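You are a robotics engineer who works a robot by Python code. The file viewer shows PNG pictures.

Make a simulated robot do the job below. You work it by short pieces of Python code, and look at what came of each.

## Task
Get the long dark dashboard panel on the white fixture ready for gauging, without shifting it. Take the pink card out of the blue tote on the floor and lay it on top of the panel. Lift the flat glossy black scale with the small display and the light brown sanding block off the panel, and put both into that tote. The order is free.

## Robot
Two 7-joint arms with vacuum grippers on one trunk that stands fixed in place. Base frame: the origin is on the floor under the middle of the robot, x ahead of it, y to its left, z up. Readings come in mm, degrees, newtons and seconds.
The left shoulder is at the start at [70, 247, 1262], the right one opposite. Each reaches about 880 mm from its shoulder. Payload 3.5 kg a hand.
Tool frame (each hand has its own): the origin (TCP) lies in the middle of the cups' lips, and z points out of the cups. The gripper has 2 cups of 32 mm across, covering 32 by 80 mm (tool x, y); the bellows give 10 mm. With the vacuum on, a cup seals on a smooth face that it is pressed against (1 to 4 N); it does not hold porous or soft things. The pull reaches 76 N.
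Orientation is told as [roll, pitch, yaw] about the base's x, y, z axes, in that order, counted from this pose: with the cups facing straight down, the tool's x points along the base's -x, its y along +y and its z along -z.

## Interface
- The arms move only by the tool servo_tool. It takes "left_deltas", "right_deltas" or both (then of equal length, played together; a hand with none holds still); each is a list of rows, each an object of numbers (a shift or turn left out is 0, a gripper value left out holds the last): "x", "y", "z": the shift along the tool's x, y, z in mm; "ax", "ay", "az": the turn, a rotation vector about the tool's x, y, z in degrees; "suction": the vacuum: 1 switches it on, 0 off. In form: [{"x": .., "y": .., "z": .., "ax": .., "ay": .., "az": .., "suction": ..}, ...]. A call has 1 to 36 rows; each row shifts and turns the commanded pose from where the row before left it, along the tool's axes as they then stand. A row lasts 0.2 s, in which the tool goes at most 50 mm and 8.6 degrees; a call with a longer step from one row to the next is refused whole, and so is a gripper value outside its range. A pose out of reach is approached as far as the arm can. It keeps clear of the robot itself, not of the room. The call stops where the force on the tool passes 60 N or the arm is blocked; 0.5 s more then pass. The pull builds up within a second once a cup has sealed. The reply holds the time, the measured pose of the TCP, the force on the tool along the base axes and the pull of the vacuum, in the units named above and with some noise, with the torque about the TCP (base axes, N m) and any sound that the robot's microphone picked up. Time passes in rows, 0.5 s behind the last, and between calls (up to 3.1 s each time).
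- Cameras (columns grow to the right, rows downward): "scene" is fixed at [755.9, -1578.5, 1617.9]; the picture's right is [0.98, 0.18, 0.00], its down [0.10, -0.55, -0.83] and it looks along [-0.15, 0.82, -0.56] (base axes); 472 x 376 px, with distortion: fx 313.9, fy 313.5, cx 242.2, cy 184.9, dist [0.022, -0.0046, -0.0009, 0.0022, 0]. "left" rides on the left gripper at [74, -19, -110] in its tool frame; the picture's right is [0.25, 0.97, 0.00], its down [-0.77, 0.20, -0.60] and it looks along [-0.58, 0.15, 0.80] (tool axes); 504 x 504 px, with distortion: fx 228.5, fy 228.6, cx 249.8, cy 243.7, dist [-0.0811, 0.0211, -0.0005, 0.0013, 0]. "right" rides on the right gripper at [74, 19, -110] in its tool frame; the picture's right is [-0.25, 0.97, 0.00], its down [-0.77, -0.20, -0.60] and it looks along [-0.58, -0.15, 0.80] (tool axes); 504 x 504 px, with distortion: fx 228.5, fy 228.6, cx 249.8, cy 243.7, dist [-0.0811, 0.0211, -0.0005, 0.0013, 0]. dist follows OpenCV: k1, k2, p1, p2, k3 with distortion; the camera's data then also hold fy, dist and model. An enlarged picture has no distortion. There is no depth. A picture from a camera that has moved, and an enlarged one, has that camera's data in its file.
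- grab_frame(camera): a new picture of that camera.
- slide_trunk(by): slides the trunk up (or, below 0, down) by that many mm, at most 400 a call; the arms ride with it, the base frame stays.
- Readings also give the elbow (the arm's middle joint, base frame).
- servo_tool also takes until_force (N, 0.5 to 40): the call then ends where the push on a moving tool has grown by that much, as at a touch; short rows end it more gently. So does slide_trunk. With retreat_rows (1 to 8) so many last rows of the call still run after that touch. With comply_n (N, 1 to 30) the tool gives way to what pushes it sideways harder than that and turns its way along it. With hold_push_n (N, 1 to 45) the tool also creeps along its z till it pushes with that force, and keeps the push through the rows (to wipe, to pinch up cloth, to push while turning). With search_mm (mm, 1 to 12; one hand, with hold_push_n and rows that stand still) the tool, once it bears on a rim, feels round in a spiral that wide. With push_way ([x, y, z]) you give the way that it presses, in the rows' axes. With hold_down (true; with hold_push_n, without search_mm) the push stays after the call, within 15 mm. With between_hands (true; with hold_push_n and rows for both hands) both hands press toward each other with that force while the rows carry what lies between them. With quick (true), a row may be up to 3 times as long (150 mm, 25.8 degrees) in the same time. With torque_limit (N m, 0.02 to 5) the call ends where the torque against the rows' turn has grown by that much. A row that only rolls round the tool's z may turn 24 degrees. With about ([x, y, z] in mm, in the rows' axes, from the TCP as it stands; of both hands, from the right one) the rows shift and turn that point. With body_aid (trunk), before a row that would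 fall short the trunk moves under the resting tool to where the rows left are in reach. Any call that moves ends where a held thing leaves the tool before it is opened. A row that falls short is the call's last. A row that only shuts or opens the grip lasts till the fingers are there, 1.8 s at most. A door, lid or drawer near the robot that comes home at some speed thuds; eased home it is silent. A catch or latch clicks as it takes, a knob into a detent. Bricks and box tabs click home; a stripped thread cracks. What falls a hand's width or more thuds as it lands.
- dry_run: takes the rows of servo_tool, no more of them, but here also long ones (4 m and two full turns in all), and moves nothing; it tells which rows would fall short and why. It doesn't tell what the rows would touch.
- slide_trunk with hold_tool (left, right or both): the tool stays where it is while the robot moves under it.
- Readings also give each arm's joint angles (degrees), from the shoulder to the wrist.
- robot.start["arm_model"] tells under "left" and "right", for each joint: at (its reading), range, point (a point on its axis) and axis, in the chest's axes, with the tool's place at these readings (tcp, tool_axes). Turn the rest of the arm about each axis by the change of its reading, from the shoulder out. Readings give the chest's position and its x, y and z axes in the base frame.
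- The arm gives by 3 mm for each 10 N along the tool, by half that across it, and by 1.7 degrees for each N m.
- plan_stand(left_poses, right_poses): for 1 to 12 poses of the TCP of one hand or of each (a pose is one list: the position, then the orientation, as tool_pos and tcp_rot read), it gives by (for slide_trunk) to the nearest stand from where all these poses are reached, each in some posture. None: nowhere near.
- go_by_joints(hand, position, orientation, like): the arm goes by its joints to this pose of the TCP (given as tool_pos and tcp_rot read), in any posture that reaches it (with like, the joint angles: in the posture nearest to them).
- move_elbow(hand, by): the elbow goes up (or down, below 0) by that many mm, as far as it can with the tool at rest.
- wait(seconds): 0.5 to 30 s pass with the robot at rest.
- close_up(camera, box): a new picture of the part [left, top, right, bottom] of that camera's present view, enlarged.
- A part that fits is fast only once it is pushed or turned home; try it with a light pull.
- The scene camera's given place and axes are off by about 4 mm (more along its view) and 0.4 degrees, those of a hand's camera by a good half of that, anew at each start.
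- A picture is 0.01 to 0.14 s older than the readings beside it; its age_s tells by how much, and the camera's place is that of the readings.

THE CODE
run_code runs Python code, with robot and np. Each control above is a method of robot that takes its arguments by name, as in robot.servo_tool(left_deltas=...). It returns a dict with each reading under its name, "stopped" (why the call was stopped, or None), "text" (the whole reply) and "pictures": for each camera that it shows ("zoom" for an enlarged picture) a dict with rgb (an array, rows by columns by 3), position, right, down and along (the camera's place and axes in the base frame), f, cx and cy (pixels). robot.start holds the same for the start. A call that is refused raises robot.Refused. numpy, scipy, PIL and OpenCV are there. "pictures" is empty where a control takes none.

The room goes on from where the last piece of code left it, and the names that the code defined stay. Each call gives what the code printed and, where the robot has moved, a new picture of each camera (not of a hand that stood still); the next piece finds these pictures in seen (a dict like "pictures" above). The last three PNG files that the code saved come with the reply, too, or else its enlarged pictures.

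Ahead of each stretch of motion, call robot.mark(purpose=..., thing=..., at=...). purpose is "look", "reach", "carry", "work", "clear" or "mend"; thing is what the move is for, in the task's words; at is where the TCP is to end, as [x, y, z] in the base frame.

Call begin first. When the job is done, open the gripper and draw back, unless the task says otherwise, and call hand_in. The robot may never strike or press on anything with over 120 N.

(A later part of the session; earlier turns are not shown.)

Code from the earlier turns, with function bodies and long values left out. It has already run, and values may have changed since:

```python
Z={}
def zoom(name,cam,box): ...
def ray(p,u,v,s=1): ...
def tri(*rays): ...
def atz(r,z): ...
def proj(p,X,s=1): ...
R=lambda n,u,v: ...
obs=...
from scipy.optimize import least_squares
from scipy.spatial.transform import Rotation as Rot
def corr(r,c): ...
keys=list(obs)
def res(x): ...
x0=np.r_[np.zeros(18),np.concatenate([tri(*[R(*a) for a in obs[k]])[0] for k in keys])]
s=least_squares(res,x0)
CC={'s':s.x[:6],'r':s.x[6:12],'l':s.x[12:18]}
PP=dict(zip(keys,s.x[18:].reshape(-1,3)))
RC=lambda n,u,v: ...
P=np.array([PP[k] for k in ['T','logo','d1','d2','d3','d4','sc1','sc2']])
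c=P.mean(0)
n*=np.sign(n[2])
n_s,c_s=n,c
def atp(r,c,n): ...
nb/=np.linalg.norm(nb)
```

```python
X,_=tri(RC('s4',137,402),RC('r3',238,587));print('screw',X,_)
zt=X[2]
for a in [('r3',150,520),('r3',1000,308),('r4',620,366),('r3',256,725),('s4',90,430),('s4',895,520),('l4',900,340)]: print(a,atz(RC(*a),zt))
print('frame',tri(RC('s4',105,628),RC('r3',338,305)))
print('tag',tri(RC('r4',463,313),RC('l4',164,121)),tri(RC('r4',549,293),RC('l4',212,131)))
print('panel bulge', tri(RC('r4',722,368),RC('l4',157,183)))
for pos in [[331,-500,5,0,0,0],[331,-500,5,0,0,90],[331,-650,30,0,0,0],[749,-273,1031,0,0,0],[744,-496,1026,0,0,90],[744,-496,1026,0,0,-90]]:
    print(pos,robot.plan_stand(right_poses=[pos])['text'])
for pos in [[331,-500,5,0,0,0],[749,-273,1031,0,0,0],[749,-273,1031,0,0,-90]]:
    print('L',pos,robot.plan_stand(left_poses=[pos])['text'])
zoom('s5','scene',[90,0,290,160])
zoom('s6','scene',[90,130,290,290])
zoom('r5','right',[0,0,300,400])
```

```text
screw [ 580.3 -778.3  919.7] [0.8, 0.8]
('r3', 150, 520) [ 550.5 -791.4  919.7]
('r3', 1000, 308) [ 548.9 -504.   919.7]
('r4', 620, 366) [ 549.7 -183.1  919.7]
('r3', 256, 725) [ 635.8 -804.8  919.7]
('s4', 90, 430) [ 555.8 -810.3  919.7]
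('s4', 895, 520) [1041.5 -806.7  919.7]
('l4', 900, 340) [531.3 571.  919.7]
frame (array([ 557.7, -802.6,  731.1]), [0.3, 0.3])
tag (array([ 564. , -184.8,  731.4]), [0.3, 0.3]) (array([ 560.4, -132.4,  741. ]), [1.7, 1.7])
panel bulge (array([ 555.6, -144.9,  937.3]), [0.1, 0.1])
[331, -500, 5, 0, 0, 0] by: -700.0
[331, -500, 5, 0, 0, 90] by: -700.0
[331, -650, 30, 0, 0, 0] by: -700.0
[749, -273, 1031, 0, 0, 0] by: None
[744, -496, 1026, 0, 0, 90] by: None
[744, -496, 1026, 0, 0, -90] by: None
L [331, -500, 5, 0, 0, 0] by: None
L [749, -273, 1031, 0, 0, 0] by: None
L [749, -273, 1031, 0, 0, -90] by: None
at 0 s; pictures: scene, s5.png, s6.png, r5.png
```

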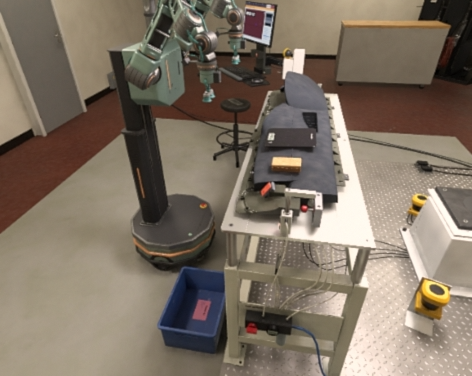

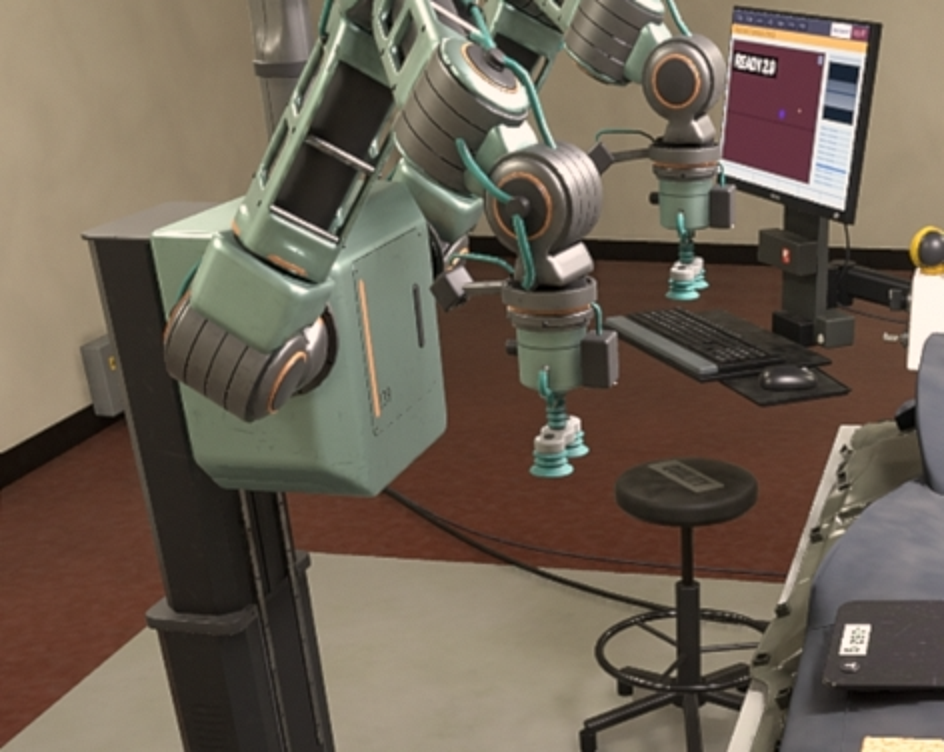

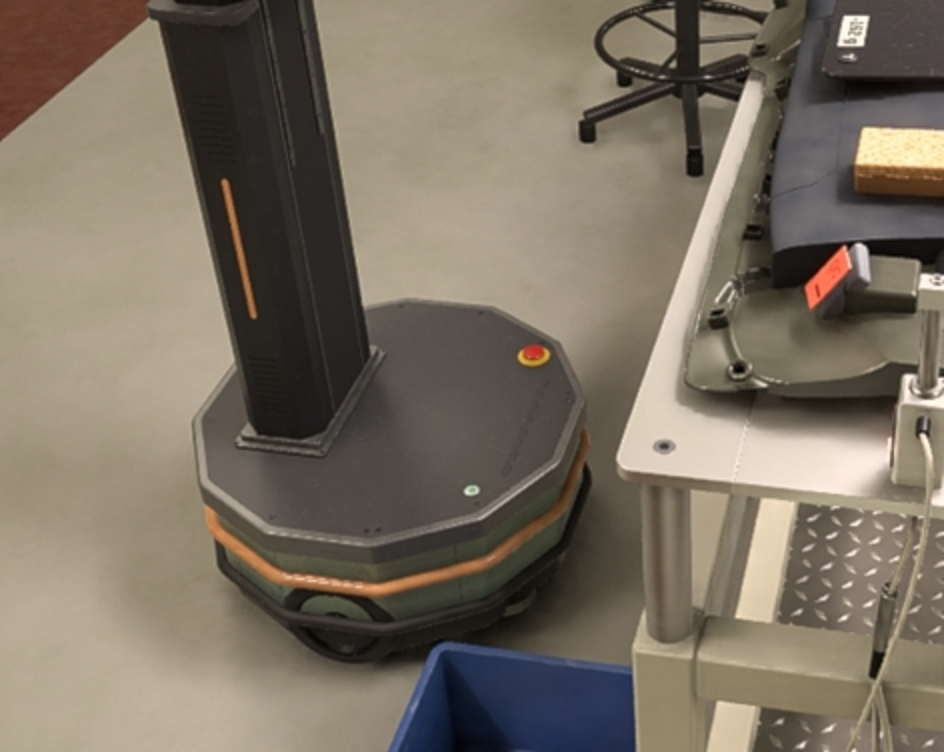

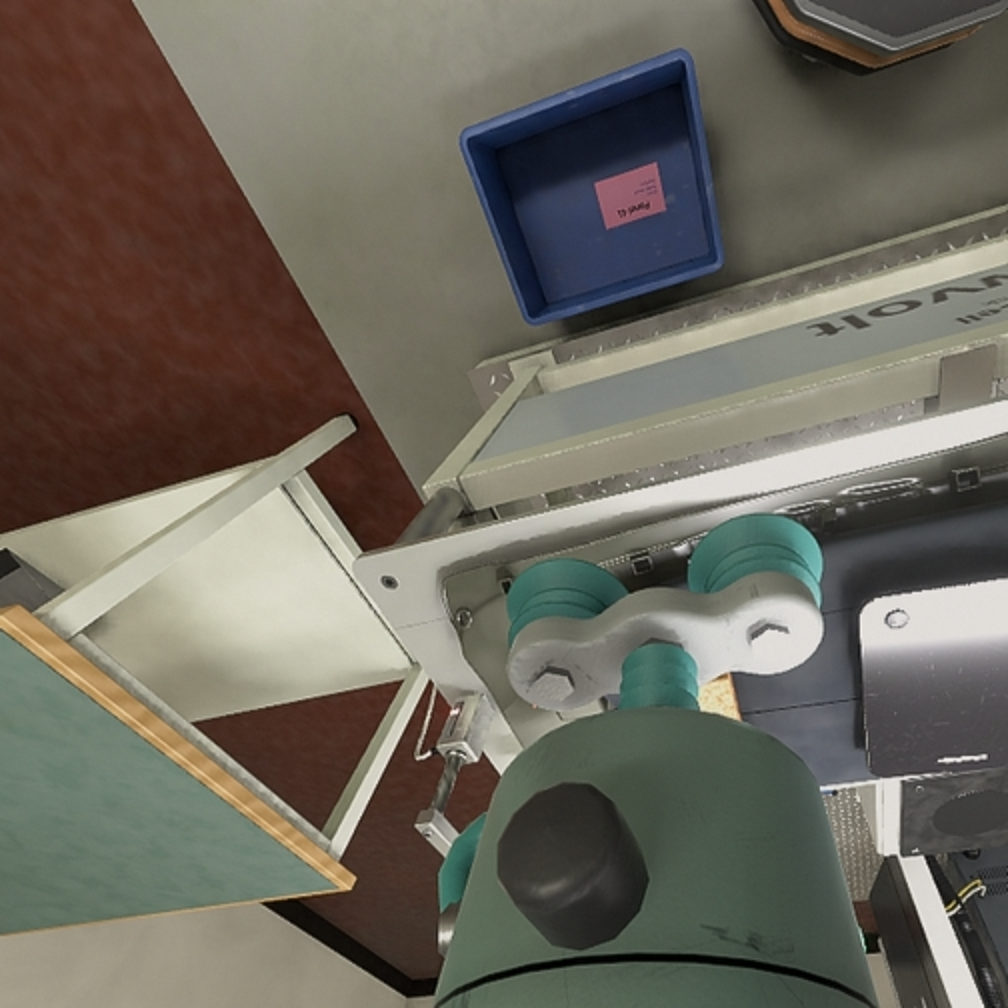

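```python
AM=robot.start['arm_model']
def fk(h,q,full=False):
    m=AM[h];Rm=np.eye(3);t=np.zeros(3);pts=[]
    for i in range(7):
        p=np.array(m['point'][i]);a=np.array(m['axis'][i]);a=a/np.linalg.norm(a)
        pts.append(Rm@p+t)
        Ri=Rot.from_rotvec(a*np.radians(q[i]-m['at'][i])).as_matrix()
        t=t+Rm@(p-Ri@p);Rm=Rm@Ri
    T=Rm@np.array(m['tcp'])+t;A=Rm@np.array(m['tool_axes']).T
    return (T,A,np.array(pts)) if full else (T,A)
R0=np.diag([-1.,1,-1])
def rpy2R(r): return Rot.from_euler('xyz',r,degrees=True).as_matrix()@R0
def R2rpy(A): return Rot.from_matrix(A@R0).as_euler('xyz',degrees=True)
for q4 in [2,10,20,30,40,60]:
  for q5 in [0,60]:
    T,A,pts=fk('right',[0,0,0,q4,q5,0,0],True);print(q4,q5,np.linalg.norm(pts[5]-pts[1]).round(1))
print(fk('right',[0,0,0,0,0,0,0],True))
def Rn(n,yaw):
    z=-np.array(n,float);z/=np.linalg.norm(z);y=np.array([-np.sin(np.radians(yaw)),np.cos(np.radians(yaw)),0]);y-=z*(y@z);y/=np.linalg.norm(y)
    return np.c_[np.cross(y,z),y,z]
for x in [749,740,735,730,720,710]:
    z=c_s[2]-(n_s[0]*(x-c_s[0])+n_s[1]*(-273-c_s[1]))/n_s[2]
    print(x,z,[robot.plan_stand(right_poses=[[x,-273,z]+list(R2rpy(Rn(n_s,yw)))])['text'] for yw in (0,90,-90)])
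for x in [744,730,720,710,700,690,680]:
    print(x,[robot.plan_stand(right_poses=[[x,-495,1025]+list(R2rpy(Rn(nb,yw)))])['text'] for yw in (0,90,-90)])
```

```text
2 0 692.0
2 60 656.5
10 0 693.8
10 60 658.5
20 0 691.3
20 60 656.5
30 0 683.6
30 60 649.7
40 0 670.7
40 60 638.0
60 0 629.7
60 60 600.4
(array([  69.82934841, -246.70720845, -880.91810817]), array([[-1.00000001e+00, -5.14701425e-05,  8.36177432e-05],
       [-5.14483913e-05,  1.00000004e+00, -9.87000574e-05],
       [-8.35826621e-05, -9.87143614e-05, -1.00000004e+00]]), array([[ 6.98000000e+01, -1.74100000e+02,  1.00000000e-01],
       [ 6.97962162e+01, -2.46599999e+02,  1.13434284e-01],
       [ 6.97925259e+01, -2.46577777e+02, -1.07060721e+02],
       [ 3.87237253e+01, -2.46662373e+02, -3.57168023e+02],
       [ 6.98245934e+01, -2.46662200e+02, -6.13163542e+02],
       [ 6.98348723e+01, -2.46744446e+02, -6.90918112e+02],
       [ 6.98315661e+01, -2.46734382e+02, -7.45918111e+02]]))
749 1030.7213815019254 ['by: None', 'by: None', 'by: None']
740 1030.0785256351105 ['by: 0.0', 'by: 0.0', 'by: 0.0']
735 1029.72138348688 ['by: 0.0', 'by: 0.0', 'by: 0.0']
730 1029.3642413386497 ['by: 0.0', 'by: 0.0', 'by: 0.0']
720 1028.649957042189 ['by: 0.0', 'by: 0.0', 'by: 0.0']
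710 1027.9356727457282 ['by: 0.0', 'by: 0.0', 'by: 0.0']
744 ['by: None', 'by: None', 'by: None']
730 ['by: None', 'by: None', 'by: None']
720 ['by: None', 'by: None', 'by: None']
710 ['by: None', 'by: None', 'by: None']
700 ['by: None', 'by: None', 'by: None']
690 ['by: 0.0', 'by: 0.0', 'by: 0.0']
680 ['by: 0.0', 'by: 0.0', 'by: 0.0']
at 0 s; pictures: scene
```

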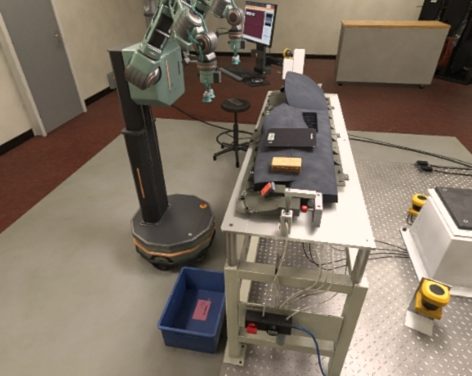

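```python
def row_between(p0,A0,p1,A1):
    d=A0.T@(np.array(p1,float)-np.array(p0,float));rv=np.degrees(Rot.from_matrix(A0.T@A1).as_rotvec())
    return dict(x=float(d[0]),y=float(d[1]),z=float(d[2]),ax=float(rv[0]),ay=float(rv[1]),az=float(rv[2]))
st=robot.start
p0=np.array(st['right_tool_pos']);A0=rpy2R(st['right_tcp_rot'])
for tgt,nn,yw in [([749,-273,1031],n_s,0),([744,-496,1026],nb,90),([730,-488,1025],nb,90),([715,-488,1025],nb,90)]:
    A1=Rn(nn,yw);p1=np.array(tgt)+[0,0,60]
    r=robot.dry_run(right_deltas=[row_between(p0,A0,p1,A1),row_between(p1,A1,tgt,A1)])
    print(tgt,r['text'],[k for k in r])
```

```text
[749, -273, 1031] every row is in reach ['stopped', 'text', 'every row is in reach', 'pictures']
[744, -496, 1026] right hand would fall short: row 1, 2 (row 1: the arm is stretched; short by 15.0 mm and 4.0 degrees; no clear posture reaches the last pose from here; it does with the tool turned by [0.0, -30.0, -2.0] degrees about the base axes; with body_aid the robot looks for a place from which the rows are in reach) ['stopped', 'text', 'right hand would fall short', 'pictures']
[730, -488, 1025] every row is in reach ['stopped', 'text', 'every row is in reach', 'pictures']
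[715, -488, 1025] every row is in reach ['stopped', 'text', 'every row is in reach', 'pictures']
at 0 s; pictures: scene
```

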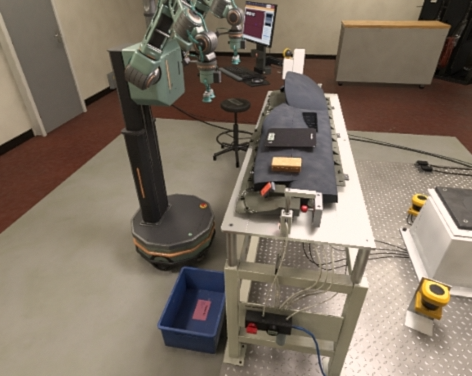

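```python
for a in [('r4',700,345),('r4',830,312),('r4',950,288),('l4',150,163),('l4',250,190),('l4',310,212),('l4',400,255)]: print(a,atz(RC(*a),930))
print('tote floor',[atz(RC('r2',*a),5) for a in [(200,403),(748,205),(833,712),(357,858)]])
print('left box', atp(RC('s5',735,205),np.array([0,-32.,0]),np.array([0,1.,0])),atp(RC('s5',724,80),np.array([0,-32.,0]),np.array([0,1.,0])),atp(RC('s5',686,235),np.array([0,-32.,0]),np.array([0,1.,0])))
print('right cam', atp(RC('s5',431,290),np.array([0,-441.,0]),np.array([0,1.,0])),atp(RC('s5',445,312),np.array([0,-441.,0]),np.array([0,1.,0])),atp(RC('s5',617,375),np.array([0,-460.,0]),np.array([0,1.,0])))
from scipy.spatial.transform import Slerp
from scipy.special import comb
def bez(ctrl,N=400):
    ctrl=np.array(ctrl,float);n=len(ctrl)-1;t=np.linspace(0,1,N)[:,None]
    return sum(comb(n,i)*t**i*(1-t)**(n-i)*ctrl[i] for i in range(n+1))
def prof(n,ramp=2.5):
    k=np.arange(n)+.5;v=np.minimum(1,np.minimum(k,n-k)/ramp);return np.r_[0,np.cumsum(v)/v.sum()]
def path(ctrl,A0,A1,v=42,w=7.5,n=None,turn=(0,1),ramp=2.5):
    C=bez(ctrl);L=np.r_[0,np.cumsum(np.linalg.norm(np.diff(C,axis=0),axis=1))]
    sl=Slerp([0,1],Rot.from_matrix([A0,A1]))
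    for m in ([n] if n else range(2,37)):
        s=prof(m,ramp);Pn=np.array([np.interp(s*L[-1],L,C[:,i]) for i in range(3)]).T
        As=sl(np.clip((s-turn[0])/(turn[1]-turn[0]),0,1)).as_matrix()
        rows=[row_between(Pn[i],As[i],Pn[i+1],As[i+1]) for i in range(m)]
        if max(np.linalg.norm([r['x'],r['y'],r['z']]) for r in rows)<=v and max(np.linalg.norm([r['ax'],r['ay'],r['az']]) for r in rows)<=w: break
    return rows
def pose(h='right'): return np.array(st[h+'_tool_pos'],float),rpy2R(st[h+'_tcp_rot'])
p0,A0=pose();pl,Al=pose('left')
ng=np.array([-0.10,-0.06,1]);ng/=np.linalg.norm(ng)
Ab=Rn(ng,-93);pb=np.array([733,-489,1025.5]);pre=pb+ng*55
rr=path([p0,[pre[0]-60,pre[1],1200],pre],A0,Ab,turn=(0,.95))
rl=path([pl,pl+[-70,0,0]],Al,Al,n=len(rr))
print(len(rr),robot.dry_run(right_deltas=rr+[row_between(pre,Ab,pb-ng*5,Ab)],left_deltas=rl+[{}])['text'])
print(np.linalg.norm(pb+190*ng-[69,-247.5,1261.7]))
```

```text
('r4', 700, 345) [ 544.5 -152.8  930. ]
('r4', 830, 312) [543.8 -95.6 930. ]
('r4', 950, 288) [546.4 -44.  930. ]
('l4', 150, 163) [ 543.9 -153.   930. ]
('l4', 250, 190) [544.8 -72.9 930. ]
('l4', 310, 212) [550.1 -21.5 930. ]
('l4', 400, 255) [567.3  63.4 930. ]
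tote floor [array([ 197.1, -733.3,    5. ]), array([ 197.3, -367.2,    5. ]), array([ 464.5, -368.2,    5. ]), array([ 464.1, -731.6,    5. ])]
left box [ 505.4  -32.  1364.9] [ 494.3  -32.  1472.8] [ 456.4  -32.  1336.1]
right cam [ 336.8 -441.  1365.2] [ 346.3 -441.  1349.4] [ 484.9 -460.  1313.2]
16 every row is in reach
694.5241951379772
at 0 s; pictures: scene
```

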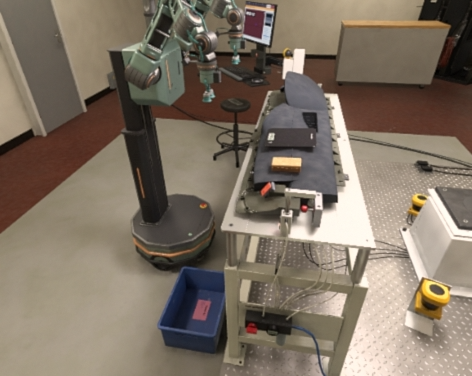

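```python
ng=np.array([-0.11,-0.03,1]);ng/=np.linalg.norm(ng)
Ab=Rn(ng,-93);pb=np.array([732,-489,1025.5]);pre=pb+ng*50
rr=path([p0,[pre[0]-50,pre[1],1200],pre],A0,Ab,turn=(0,.97))
print(robot.dry_run(right_deltas=rr)['text'])
robot.mark(purpose="reach",thing="light brown sanding block",at=pre.round().tolist())
st=robot.servo_tool(right_deltas=rr);print(st['text'],pre,R2rpy(Ab))
zoom('r6','right',[130,130,380,380])
zoom('s7','scene',[250,115,325,185])
```

```text
every row is in reach
clock: 3.6
left_tool_pos: [457.4, -32.4, 1283.0]
left_tcp_rot: [0.0, 0.0, 0.0]
left_contact_force: [-0.4, -0.6, -0.7]
left_moment: [0.02, 0.0, 0.0]
left_pull: 0.0
left_joint angles: [147.2, -3.6, 62.0, 86.8, 60.9, -58.7, 1.4]
left_elbow: [274.8, 200.0, 1553.0]
right_tool_pos: [726.3, -490.8, 1075.2]
right_tcp_rot: [6.2, 1.9, -93.2]
right_contact_force: [0.5, 0.4, -0.2]
right_moment: [-0.01, -0.03, -0.02]
right_pull: 0.1
right_joint angles: [105.4, 21.8, -4.6, 29.2, -7.8, -69.7, 78.5]
right_elbow: [397.5, -379.2, 1320.1]
right joints allow a turn about the tool's z of: [130.0, -270.0]
trunk travel left (down, up): [-757.0, 83.0]
chest position: [-0.8, -1.1, 1261.6]
chest axes: [[1.0, -0.0001, -0.0002], [0.0001, 1.0, 0.0002], [0.0002, -0.0002, 1.0]] [ 726.53540517 -490.49034404 1075.17813481] [  6.17595545   2.0454975  -93.        ]
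at 4 s; pictures: scene, right, r6.png, s7.png
```

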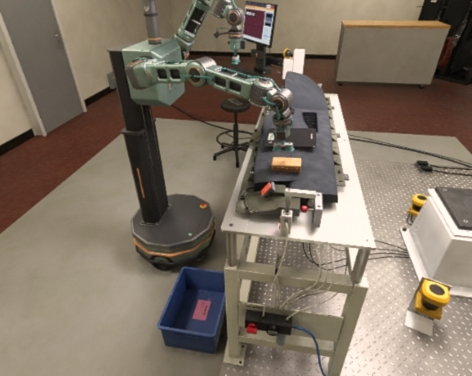

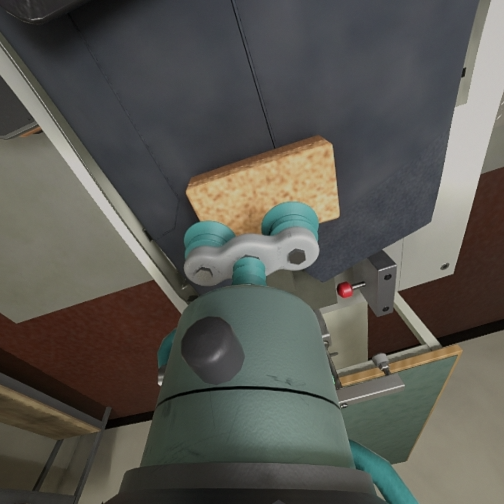

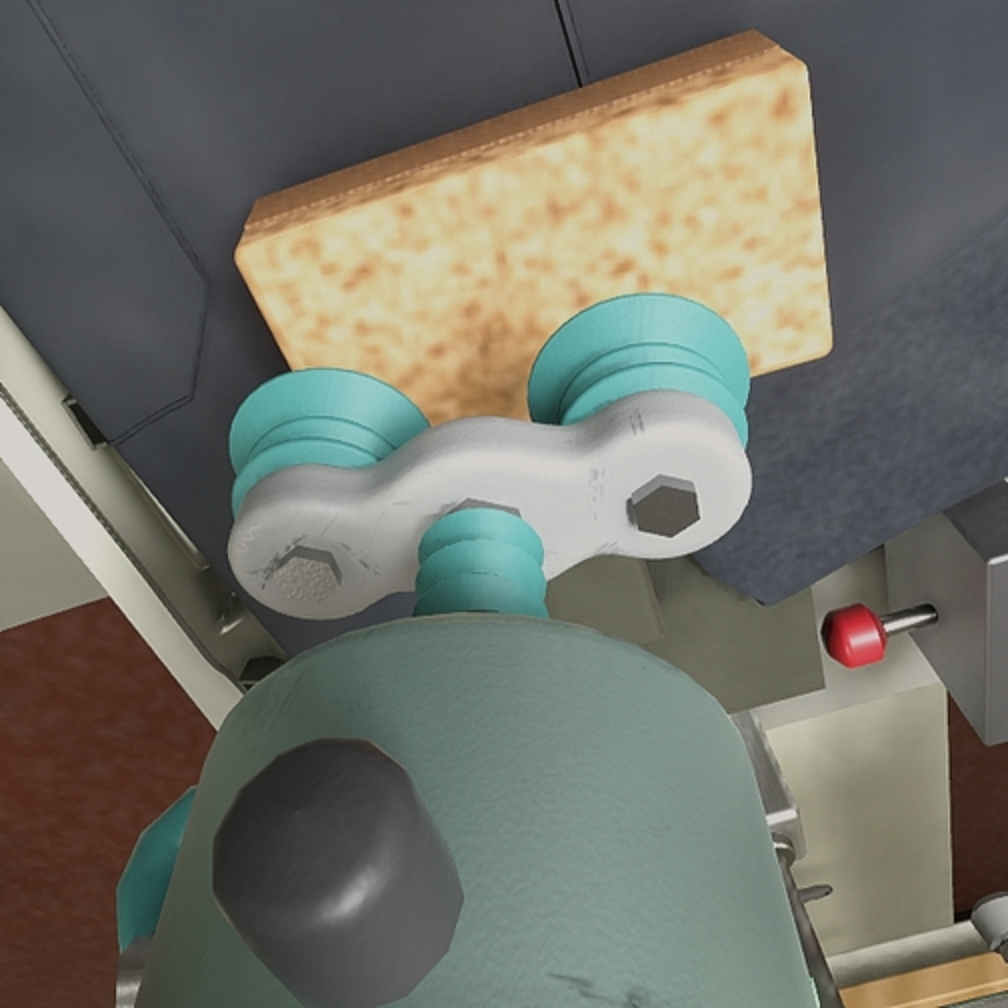

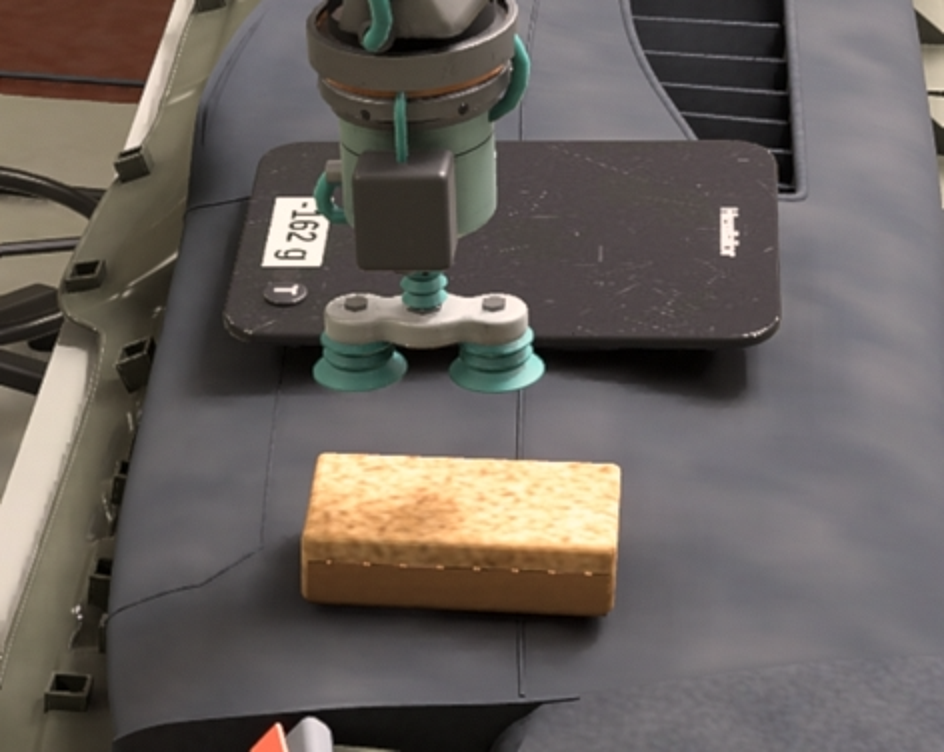

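```python
B1=tri(RC('s3',214,230),RC('l3',58,320),R('r6',236,255));B2=tri(RC('s3',741,250),RC('l3',260,860),R('r6',808,66));B3=tri(RC('s3',733,396),R('r6',833,354))
print(B1,B2,B3)
nn=np.cross(B3[0]-B2[0],B2[0]-B1[0]);nn/=np.linalg.norm(nn);print(nn)
for a in [(236,255),(808,66),(833,354),(291,368),(750,378),(432,425)]: print(atp(R('r6',*a),B1[0],nn))
print(atp(RC('s3',184,374),B1[0],nn))
p,A=pose();print('cups seen',[atp(RC('s7',*a),p,A[:,2]) for a in [(360,372),(497,371)]],p-24*A[:,1],p+24*A[:,1])
```

```text
(array([ 690.2, -468.4, 1024.7]), [0.4, 1.2, 1.1]) (array([ 798.4, -470.4, 1031. ]), [0.9, 0.1, 0.8]) (array([ 797.9, -530. , 1029.8]), [0.9, 0.9])
[-0.05847705 -0.01960532  0.99809622]
[ 689.9 -469.6 1024.7]
[ 797.6 -470.5 1031. ]
[ 797.  -529.9 1029.7]
[ 689.1 -495.3 1024.1]
[ 779.4 -529.9 1028.7]
[ 711.6 -518.4 1025. ]
[ 689.2 -528.2 1023.5]
cups seen [array([ 703.6, -493.8, 1072.6]), array([ 751.6, -495.2, 1077.9])] [ 702.48237682 -489.38231622 1072.60944049] [ 750.11762318 -492.21768378 1077.79055951]
at 4 s; pictures: none, as the robot has not moved
```

```python
def show(st,h='right'):
    print({k:st[k] for k in st if k.startswith(h) or k in('stopped','clock','chest position') or 'sound' in k or 'hear' in k})
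ng=np.array([-0.105,-0.01,1]);ng/=np.linalg.norm(ng)
Ab=Rn(ng,-91);pb=np.array([733,-491,1026.8])
p,A=pose()
rr=path([p,pb+ng*8],A,Ab,n=4,ramp=.5)
rr+=[dict(z=3,suction=1) for i in range(5)]
print(robot.dry_run(right_deltas=rr)['text'])
robot.mark(purpose="reach",thing="light brown sanding block",at=pb.round().tolist())
st=robot.servo_tool(right_deltas=rr,until_force=5);print(st['text'])
zoom('s7','scene',[250,115,325,185])
```

```text
every row is in reach
clock: 6.8
left_tool_pos: [456.9, -31.7, 1283.1]
left_tcp_rot: [0.0, 0.0, 0.0]
left_contact_force: [-0.2, 0.2, -0.7]
left_moment: [-0.02, 0.02, 0.05]
left_pull: 0.1
left_joint angles: [147.2, -3.6, 62.0, 86.8, 60.9, -58.8, 1.4]
left_elbow: [274.8, 200.0, 1553.0]
right_tool_pos: [732.4, -489.0, 1028.4]
right_tcp_rot: [6.1, 1.1, -90.6]
right_contact_force: [1.0, -0.3, 0.7]
right_moment: [0.04, 0.07, -0.04]
right_pull: 74.9
right_joint angles: [97.1, 21.8, -1.9, 21.4, -7.2, -69.8, 75.6]
right_elbow: [403.6, -380.7, 1272.2]
right joints allow a turn about the tool's z of: [120.0, -260.0]
trunk travel left (down, up): [-758.0, 82.0]
chest position: [0.2, 0.2, 1261.9]
chest axes: [[1.0, 0.0, 0.0003], [0.0, 1.0, -0.0002], [-0.0003, 0.0002, 1.0]]
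stopped in row 9 (right hand): the force on the tool changed by as much as was asked; the commanded pose now lies on the row's line, as far along as the tool got
at 7 s; pictures: scene, right, s7.png
```

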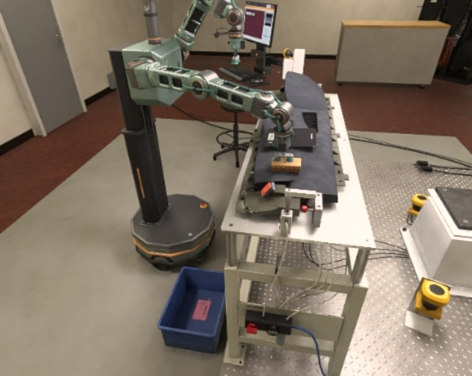

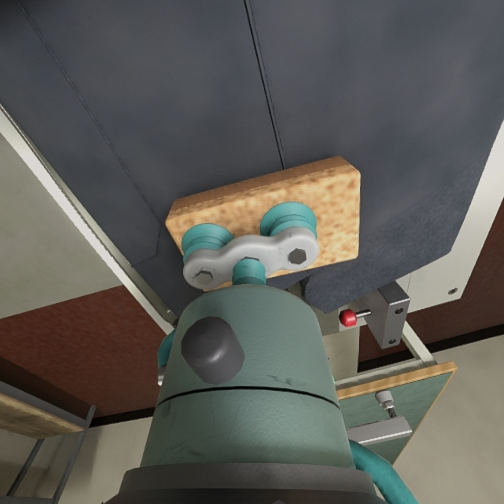

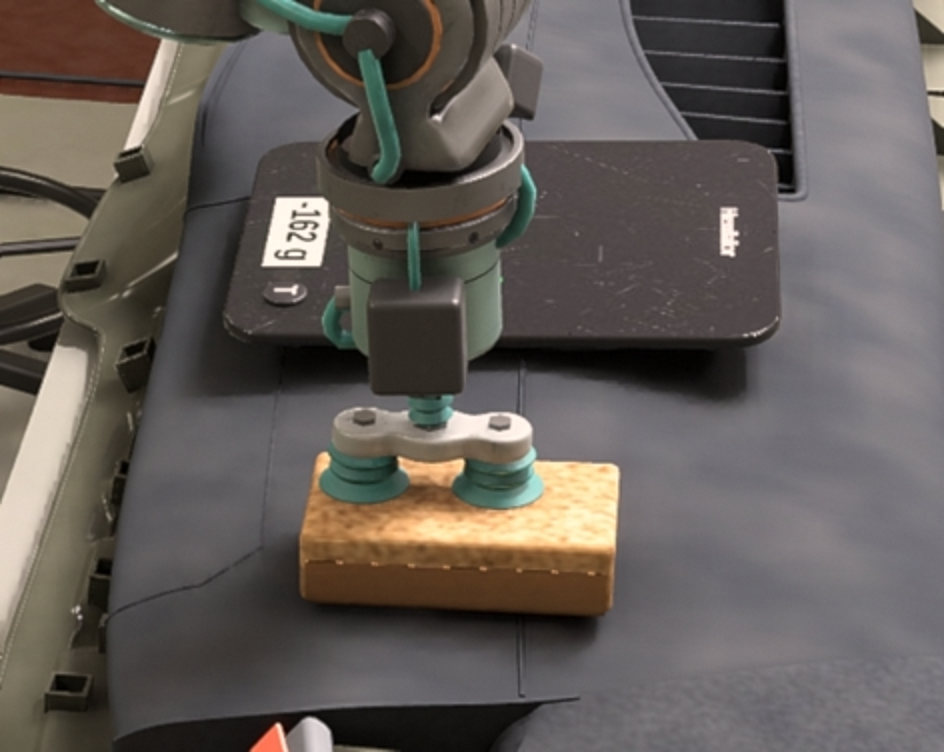

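```python
p,A=pose()
At=Rn([0,-0.025,1],0);tgt=np.array([335,-663,870.])
ctrl=[p,p+[-12,0,120],[560,-520,1160],[335,-663,1170],tgt]
print(bez(ctrl,12).round())
rr=path(ctrl,A,At,turn=(.08,.95),v=45,ramp=3)
d=robot.dry_run(right_deltas=rr)['text'];print(len(rr),d)
if d.startswith('every'):
    robot.mark(purpose="carry",thing="light brown sanding block",at=[335,-663,38])
    st=robot.servo_tool(right_deltas=rr);print(st['text'])
```

```text
[[ 732. -489. 1028.]
 [ 721. -491. 1067.]
 [ 696. -497. 1096.]
 [ 661. -508. 1117.]
 [ 617. -523. 1130.]
 [ 567. -544. 1135.]
 [ 514. -567. 1129.]
 [ 461. -593. 1112.]
 [ 413. -618. 1082.]
 [ 373. -640. 1034.]
 [ 345. -657.  965.]
 [ 335. -663.  870.]]
18 every row is in reach
clock: 10.8
left_tool_pos: [457.2, -31.6, 1283.1]
left_tcp_rot: [0.0, 0.0, 0.0]
left_contact_force: [0.2, -0.7, -0.8]
left_moment: [0.02, 0.0, 0.0]
left_pull: 0.1
left_joint angles: [147.3, -3.6, 62.0, 86.7, 60.9, -58.8, 1.4]
left_elbow: [274.8, 200.0, 1553.0]
right_tool_pos: [334.8, -661.3, 867.6]
right_tcp_rot: [1.1, 0.4, -0.2]
right_contact_force: [0.3, -0.3, -0.5]
right_moment: [-0.13, -0.04, 0.03]
right_pull: 75.6
right_joint angles: [105.9, 36.3, -47.4, 86.0, -39.2, -16.9, -34.4]
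right_elbow: [341.7, -476.7, 1316.0]
right joints allow a turn about the tool's z of: [260.0, -160.0]
trunk travel left (down, up): [-758.0, 82.0]
chest position: [0.6, 0.3, 1261.6]
chest axes: [[1.0, -0.0001, 0.0], [0.0001, 1.0, -0.0004], [0.0, 0.0004, 1.0]]
at 11 s; pictures: scene, right
```

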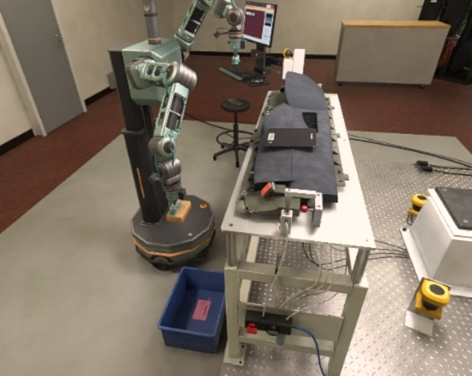

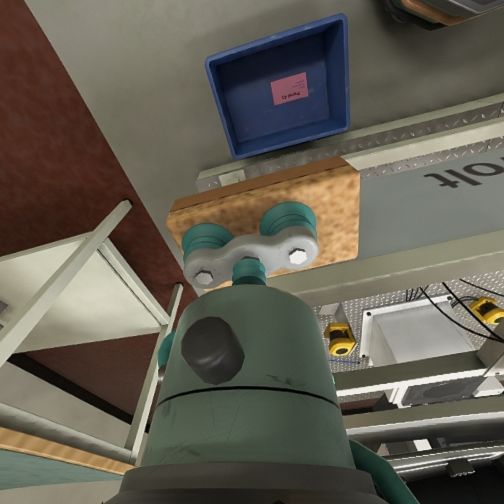

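```python
st=robot.slide_trunk(by=-400);print(st['stopped'],st['left_contact_force'],st['left_tool_pos'],st['right_tool_pos'])
if not st['stopped']:
    st=robot.slide_trunk(by=-230);print(st['text'])
zoom('s8','scene',[130,240,260,360])
```

```text
None [0.1, 0.1, 0.1] [459.1, -30.4, 884.3] [335.8, -662.3, 470.2]
clock: 19.6
left_tool_pos: [456.7, -31.0, 654.0]
left_tcp_rot: [0.0, 0.0, 0.0]
left_contact_force: [0.6, 0.1, 0.1]
left_moment: [-0.03, 0.05, -0.01]
left_pull: 0.1
left_joint angles: [147.3, -3.7, 61.9, 86.8, 60.6, -58.8, 1.5]
left_elbow: [273.4, 196.7, 922.9]
right_tool_pos: [335.7, -661.9, 239.5]
right_tcp_rot: [1.2, 0.4, -0.2]
right_contact_force: [0.0, 0.4, -0.7]
right_moment: [-0.08, 0.01, -0.01]
right_pull: 75.3
right_joint angles: [106.0, 36.1, -47.7, 86.1, -39.5, -16.7, -34.3]
right_elbow: [341.6, -474.7, 686.8]
trunk travel left (down, up): [-128.0, 712.0]
chest position: [1.1, 0.5, 631.0]
chest axes: [[1.0, 0.0, -0.0002], [0.0, 1.0, -0.0001], [0.0002, 0.0001, 1.0]]
at 20 s; pictures: scene, right, left, s8.png
```

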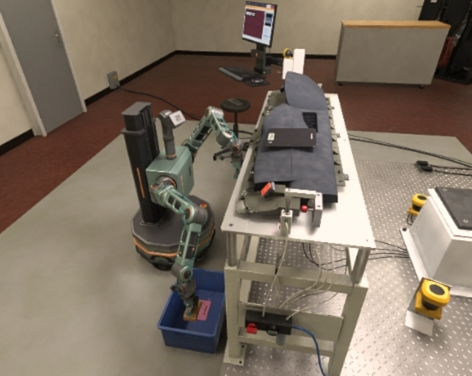

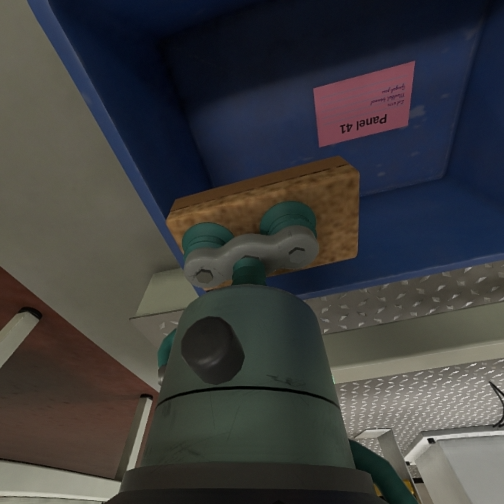

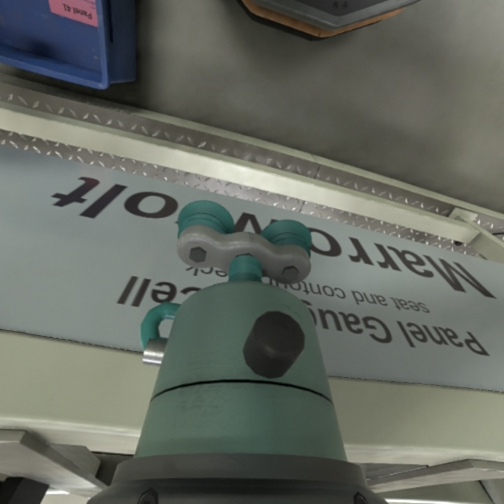

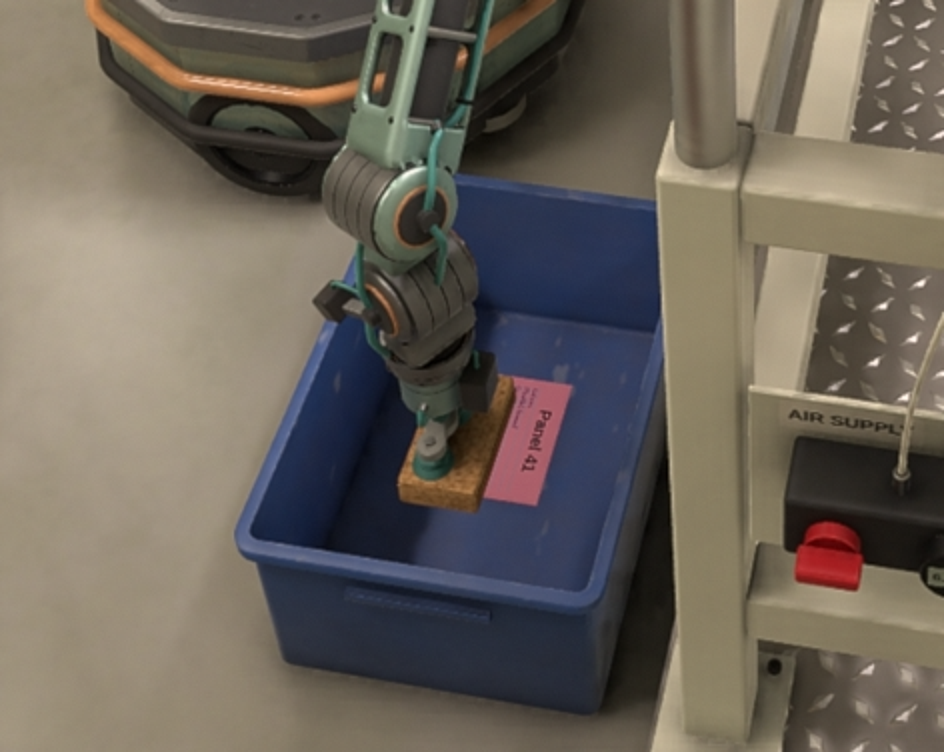

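```python
pr=seen['right']
for k,a in zip(['c1','c2','c3','c4'],[(313.5,88),(319.5,146),(409,125),(414.5,61)]):
    print(k,tri(ray(pr,*a),*[RC(*b) for b in obs[k]]),atz(ray(pr,*a),5))
print('rim',[atz(ray(pr,*a),175) for a in [(45,0),(160,225),(310,289),(500,247)]])
p,A=pose()
At=Rn([0,-0.035,1],0)
rr=path([p,[338,-663,50]],A,At,v=42,ramp=2)
d=robot.dry_run(right_deltas=rr+[dict(z=25)])['text'];print(len(rr),d)
```

```text
c1 (array([ 292.8, -564.2,    4.5]), [1.0, 0.5, 0.3, 0.8]) [ 292.1 -563.6    5. ]
c2 (array([ 368.9, -563.9,    4.2]), [1.6, 0.7, 0.5, 0.7]) [ 367.4 -563.1    5. ]
c3 (array([ 368.7, -436.9,    7. ]), [1.7, 1.1, 0.6, 0.0]) [ 368.9 -433.8    5. ]
c4 (array([ 292.6, -437. ,    5.8]), [0.2, 0.5, 0.1, 0.5]) [ 292.6 -436.3    5. ]
rim [array([ 196.6, -743.6,  175. ]), array([ 346.6, -750.3,  175. ]), array([ 469.7, -627.4,  175. ]), array([ 465.1, -421. ,  175. ])]
7 every row is in reach
at 20 s; pictures: scene
```

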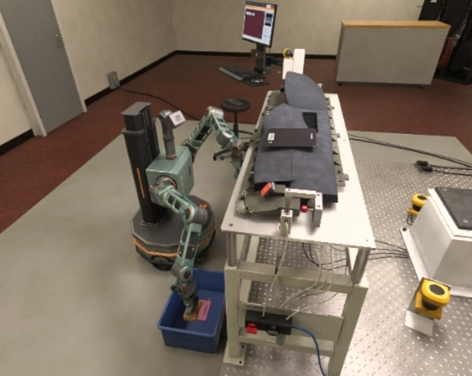

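```python
robot.mark(purpose="carry",thing="light brown sanding block",at=[338,-663,37])
st=robot.servo_tool(right_deltas=rr);show(st)
if not st['stopped']:
    st=robot.servo_tool(right_deltas=[dict(z=3)]*8,until_force=4);show(st)
zoom('s8','scene',[150,270,230,350])
```

```text
{'stopped': None, 'clock': 21.4, 'right_tool_pos': [336.7, -663.2, 47.1], 'right_tcp_rot': [1.8, -0.4, -0.2], 'right_contact_force': [0.4, -0.2, 0.3], 'right_moment': [-0.11, 0.0, -0.02], 'right_pull': 75.5, 'right_joint angles': [68.3, 43.5, -16.9, 52.8, -34.1, -16.7, -25.3], 'right_elbow': [294.7, -499.9, 514.0], "right joints allow a turn about the tool's z of": [300.0, -360.0], 'chest position': [1.0, 0.5, 631.0]}
{'stopped': "stopped in row 7 (right hand): the force on the tool changed by as much as was asked; the commanded pose now lies on the row's line, as far along as the tool got", 'clock': 23.2, 'right_tool_pos': [339.0, -663.1, 34.3], 'right_tcp_rot': [1.8, -0.2, -0.1], 'right_contact_force': [0.2, -0.4, -0.1], 'right_moment': [-0.05, 0.03, 0.0], 'right_pull': 75.3, 'right_joint angles': [64.6, 43.6, -14.0, 48.3, -33.9, -18.2, -23.9], 'right_elbow': [286.7, -496.9, 498.2], "right joints allow a turn about the tool's z of": [300.0, -360.0], 'chest position': [1.0, 0.5, 631.0]}
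at 23 s; pictures: scene, right, s8.png
```

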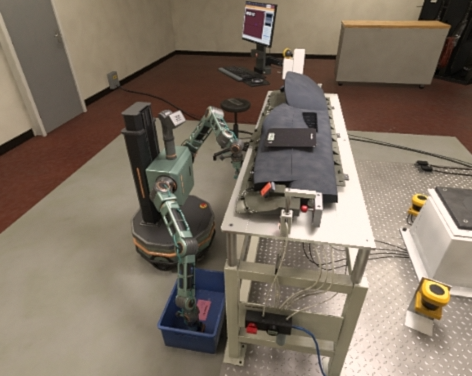

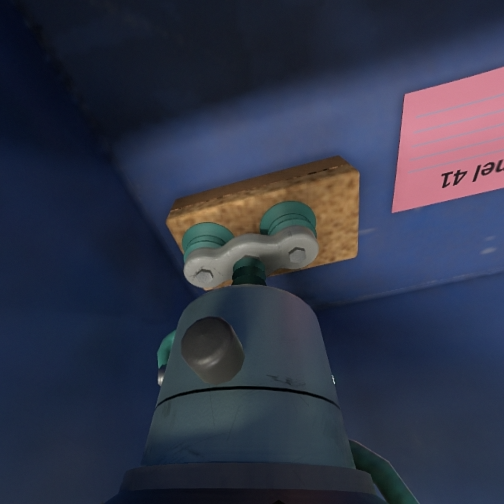

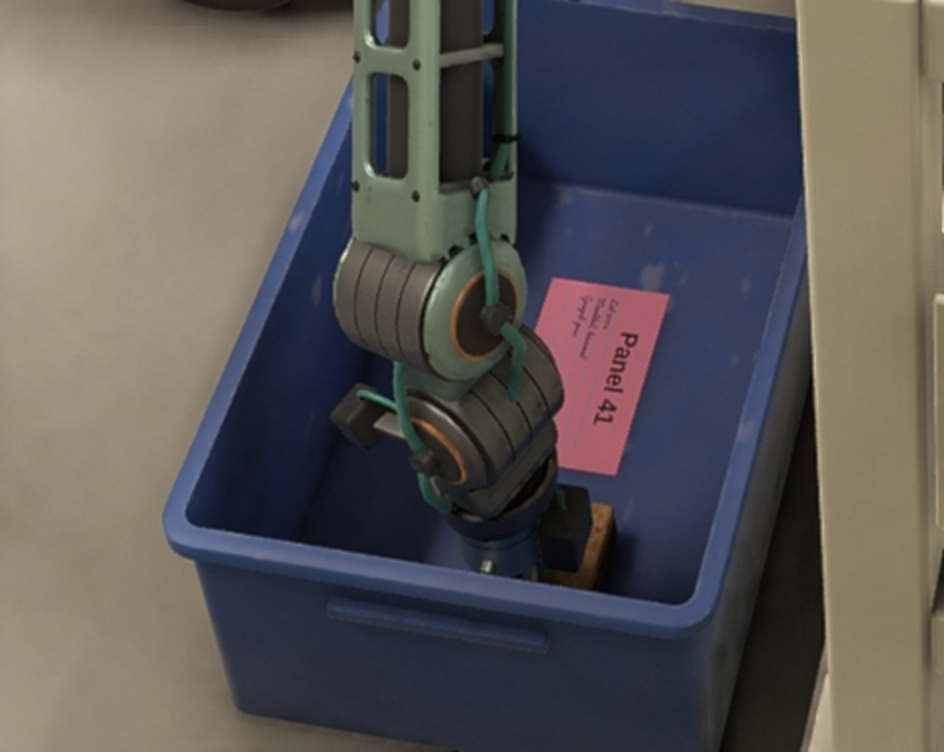

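```python
p,A=pose()
robot.mark(purpose="clear",thing="light brown sanding block",at=(p+[0,0,22]).round().tolist())
st=robot.servo_tool(right_deltas=[dict(suction=0),dict(),dict(z=-2),dict(z=-7),dict(z=-13)]);show(st)
if st['right_pull']<3 and not st['stopped']:
    p,A=pose()
    rr=path([p,p+[0,30,22],[331,-500.5,85],[331,-500.5,17]],A,Rn([0,0,1],0),v=40,ramp=2)
    d=robot.dry_run(right_deltas=rr+[dict(z=20)])['text'];print(len(rr),d)
    if d.startswith('every'):
        robot.mark(purpose="reach",thing="pink card",at=[331,-500,5])
        st=robot.servo_tool(right_deltas=rr);show(st)
```

```text
{'stopped': None, 'clock': 25.1, 'right_tool_pos': [340.1, -665.2, 56.1], 'right_tcp_rot': [1.8, -0.3, -0.1], 'right_contact_force': [0.7, 0.6, 0.1], 'right_moment': [0.0, -0.01, 0.0], 'right_pull': 0.0, 'right_joint angles': [70.6, 43.5, -18.4, 54.6, -34.2, -16.8, -25.8], 'right_elbow': [298.2, -501.0, 517.8], "right joints allow a turn about the tool's z of": [300.0, -360.0], 'chest position': [1.1, 0.2, 631.0]}
7 every row is in reach
{'stopped': None, 'clock': 26.8, 'right_tool_pos': [330.2, -499.9, 18.1], 'right_tcp_rot': [0.5, 0.1, -0.1], 'right_contact_force': [-0.2, -0.1, 0.1], 'right_moment': [-0.03, 0.0, 0.03], 'right_pull': 0.1, 'right_joint angles': [75.8, 26.1, -16.6, 82.5, -22.8, 5.5, -23.8], 'right_elbow': [369.7, -414.8, 524.4], "right joints allow a turn about the tool's z of": [240.0, -220.0], 'chest position': [1.1, 0.2, 631.0]}
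at 27 s; pictures: scene, right
```

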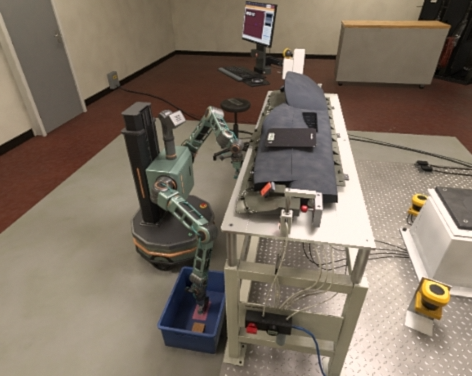

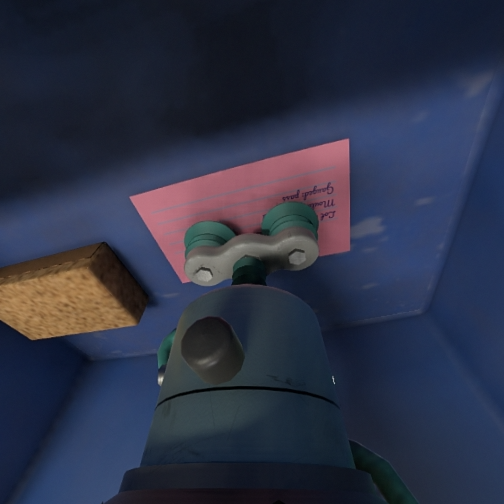

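```python
pr=seen['right']
print([atz(ray(pr,*a),5) for a in [(130,196),(349,139),(350,250),(183,283)]])
print('block',[atz(ray(pr,*a),35) for a in [(90,263),(138,323),(30,339)]])
robot.mark(purpose="reach",thing="pink card",at=[331,-500,5])
st=robot.servo_tool(right_deltas=[dict(z=3,suction=1)]*8,until_force=5);show(st)
```

```text
[array([ 292.3, -564.2,    5. ]), array([ 293.3, -436.4,    5. ]), array([ 369.8, -436.4,    5. ]), array([ 369.6, -564.8,    5. ])]
block [array([ 313.4, -590.5,   35. ]), array([ 372.5, -595.2,   35. ]), array([ 372.3, -701. ,   35. ])]
{'stopped': "stopped in row 6 (right hand): the force on the tool changed by as much as was asked; the commanded pose now lies on the row's line, as far along as the tool got", 'clock': 28.6, 'right_tool_pos': [328.0, -500.6, 6.6], 'right_tcp_rot': [-0.1, 0.0, 0.0], 'right_contact_force': [-0.2, 0.4, 0.8], 'right_moment': [0.04, 0.01, 0.02], 'right_pull': 11.0, 'right_joint angles': [73.4, 25.9, -15.5, 79.8, -22.2, 5.4, -22.8], 'right_elbow': [364.9, -410.6, 511.1], "right joints allow a turn about the tool's z of": [240.0, -220.0], 'chest position': [1.1, 0.3, 631.0]}
at 29 s; pictures: scene, right
```

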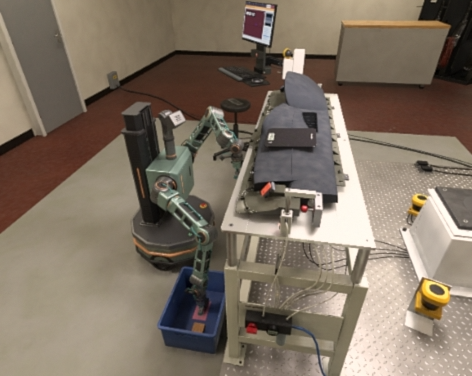

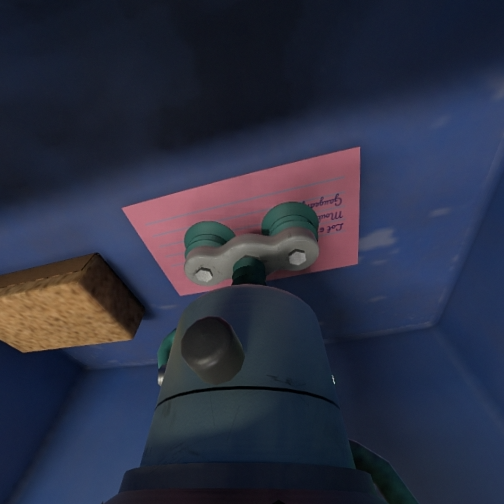

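```python
p,A=pose()
rr=path([p,[331,-500,240]],A,Rn([0,0,1],0),v=42,ramp=3)
d=robot.dry_run(right_deltas=rr)['text'];print(len(rr),d)
robot.mark(purpose="carry",thing="pink card",at=[725,-455,1000])
st=robot.servo_tool(right_deltas=rr);show(st)
zoom('s9','scene',[245,130,345,210])
```

```text
9 every row is in reach
{'stopped': None, 'clock': 30.8, 'right_tool_pos': [333.3, -501.1, 236.0], 'right_tcp_rot': [0.4, 0.0, -0.1], 'right_contact_force': [0.0, -0.6, -0.4], 'right_moment': [-0.02, -0.04, 0.01], 'right_pull': 10.8, 'right_joint angles': [112.8, 21.7, -37.1, 115.4, -26.6, 1.4, -34.9], 'right_elbow': [378.0, -397.1, 734.4], "right joints allow a turn about the tool's z of": [220.0, -150.0], 'chest position': [1.1, 0.3, 631.0]}
at 31 s; pictures: scene, right, s9.png
```

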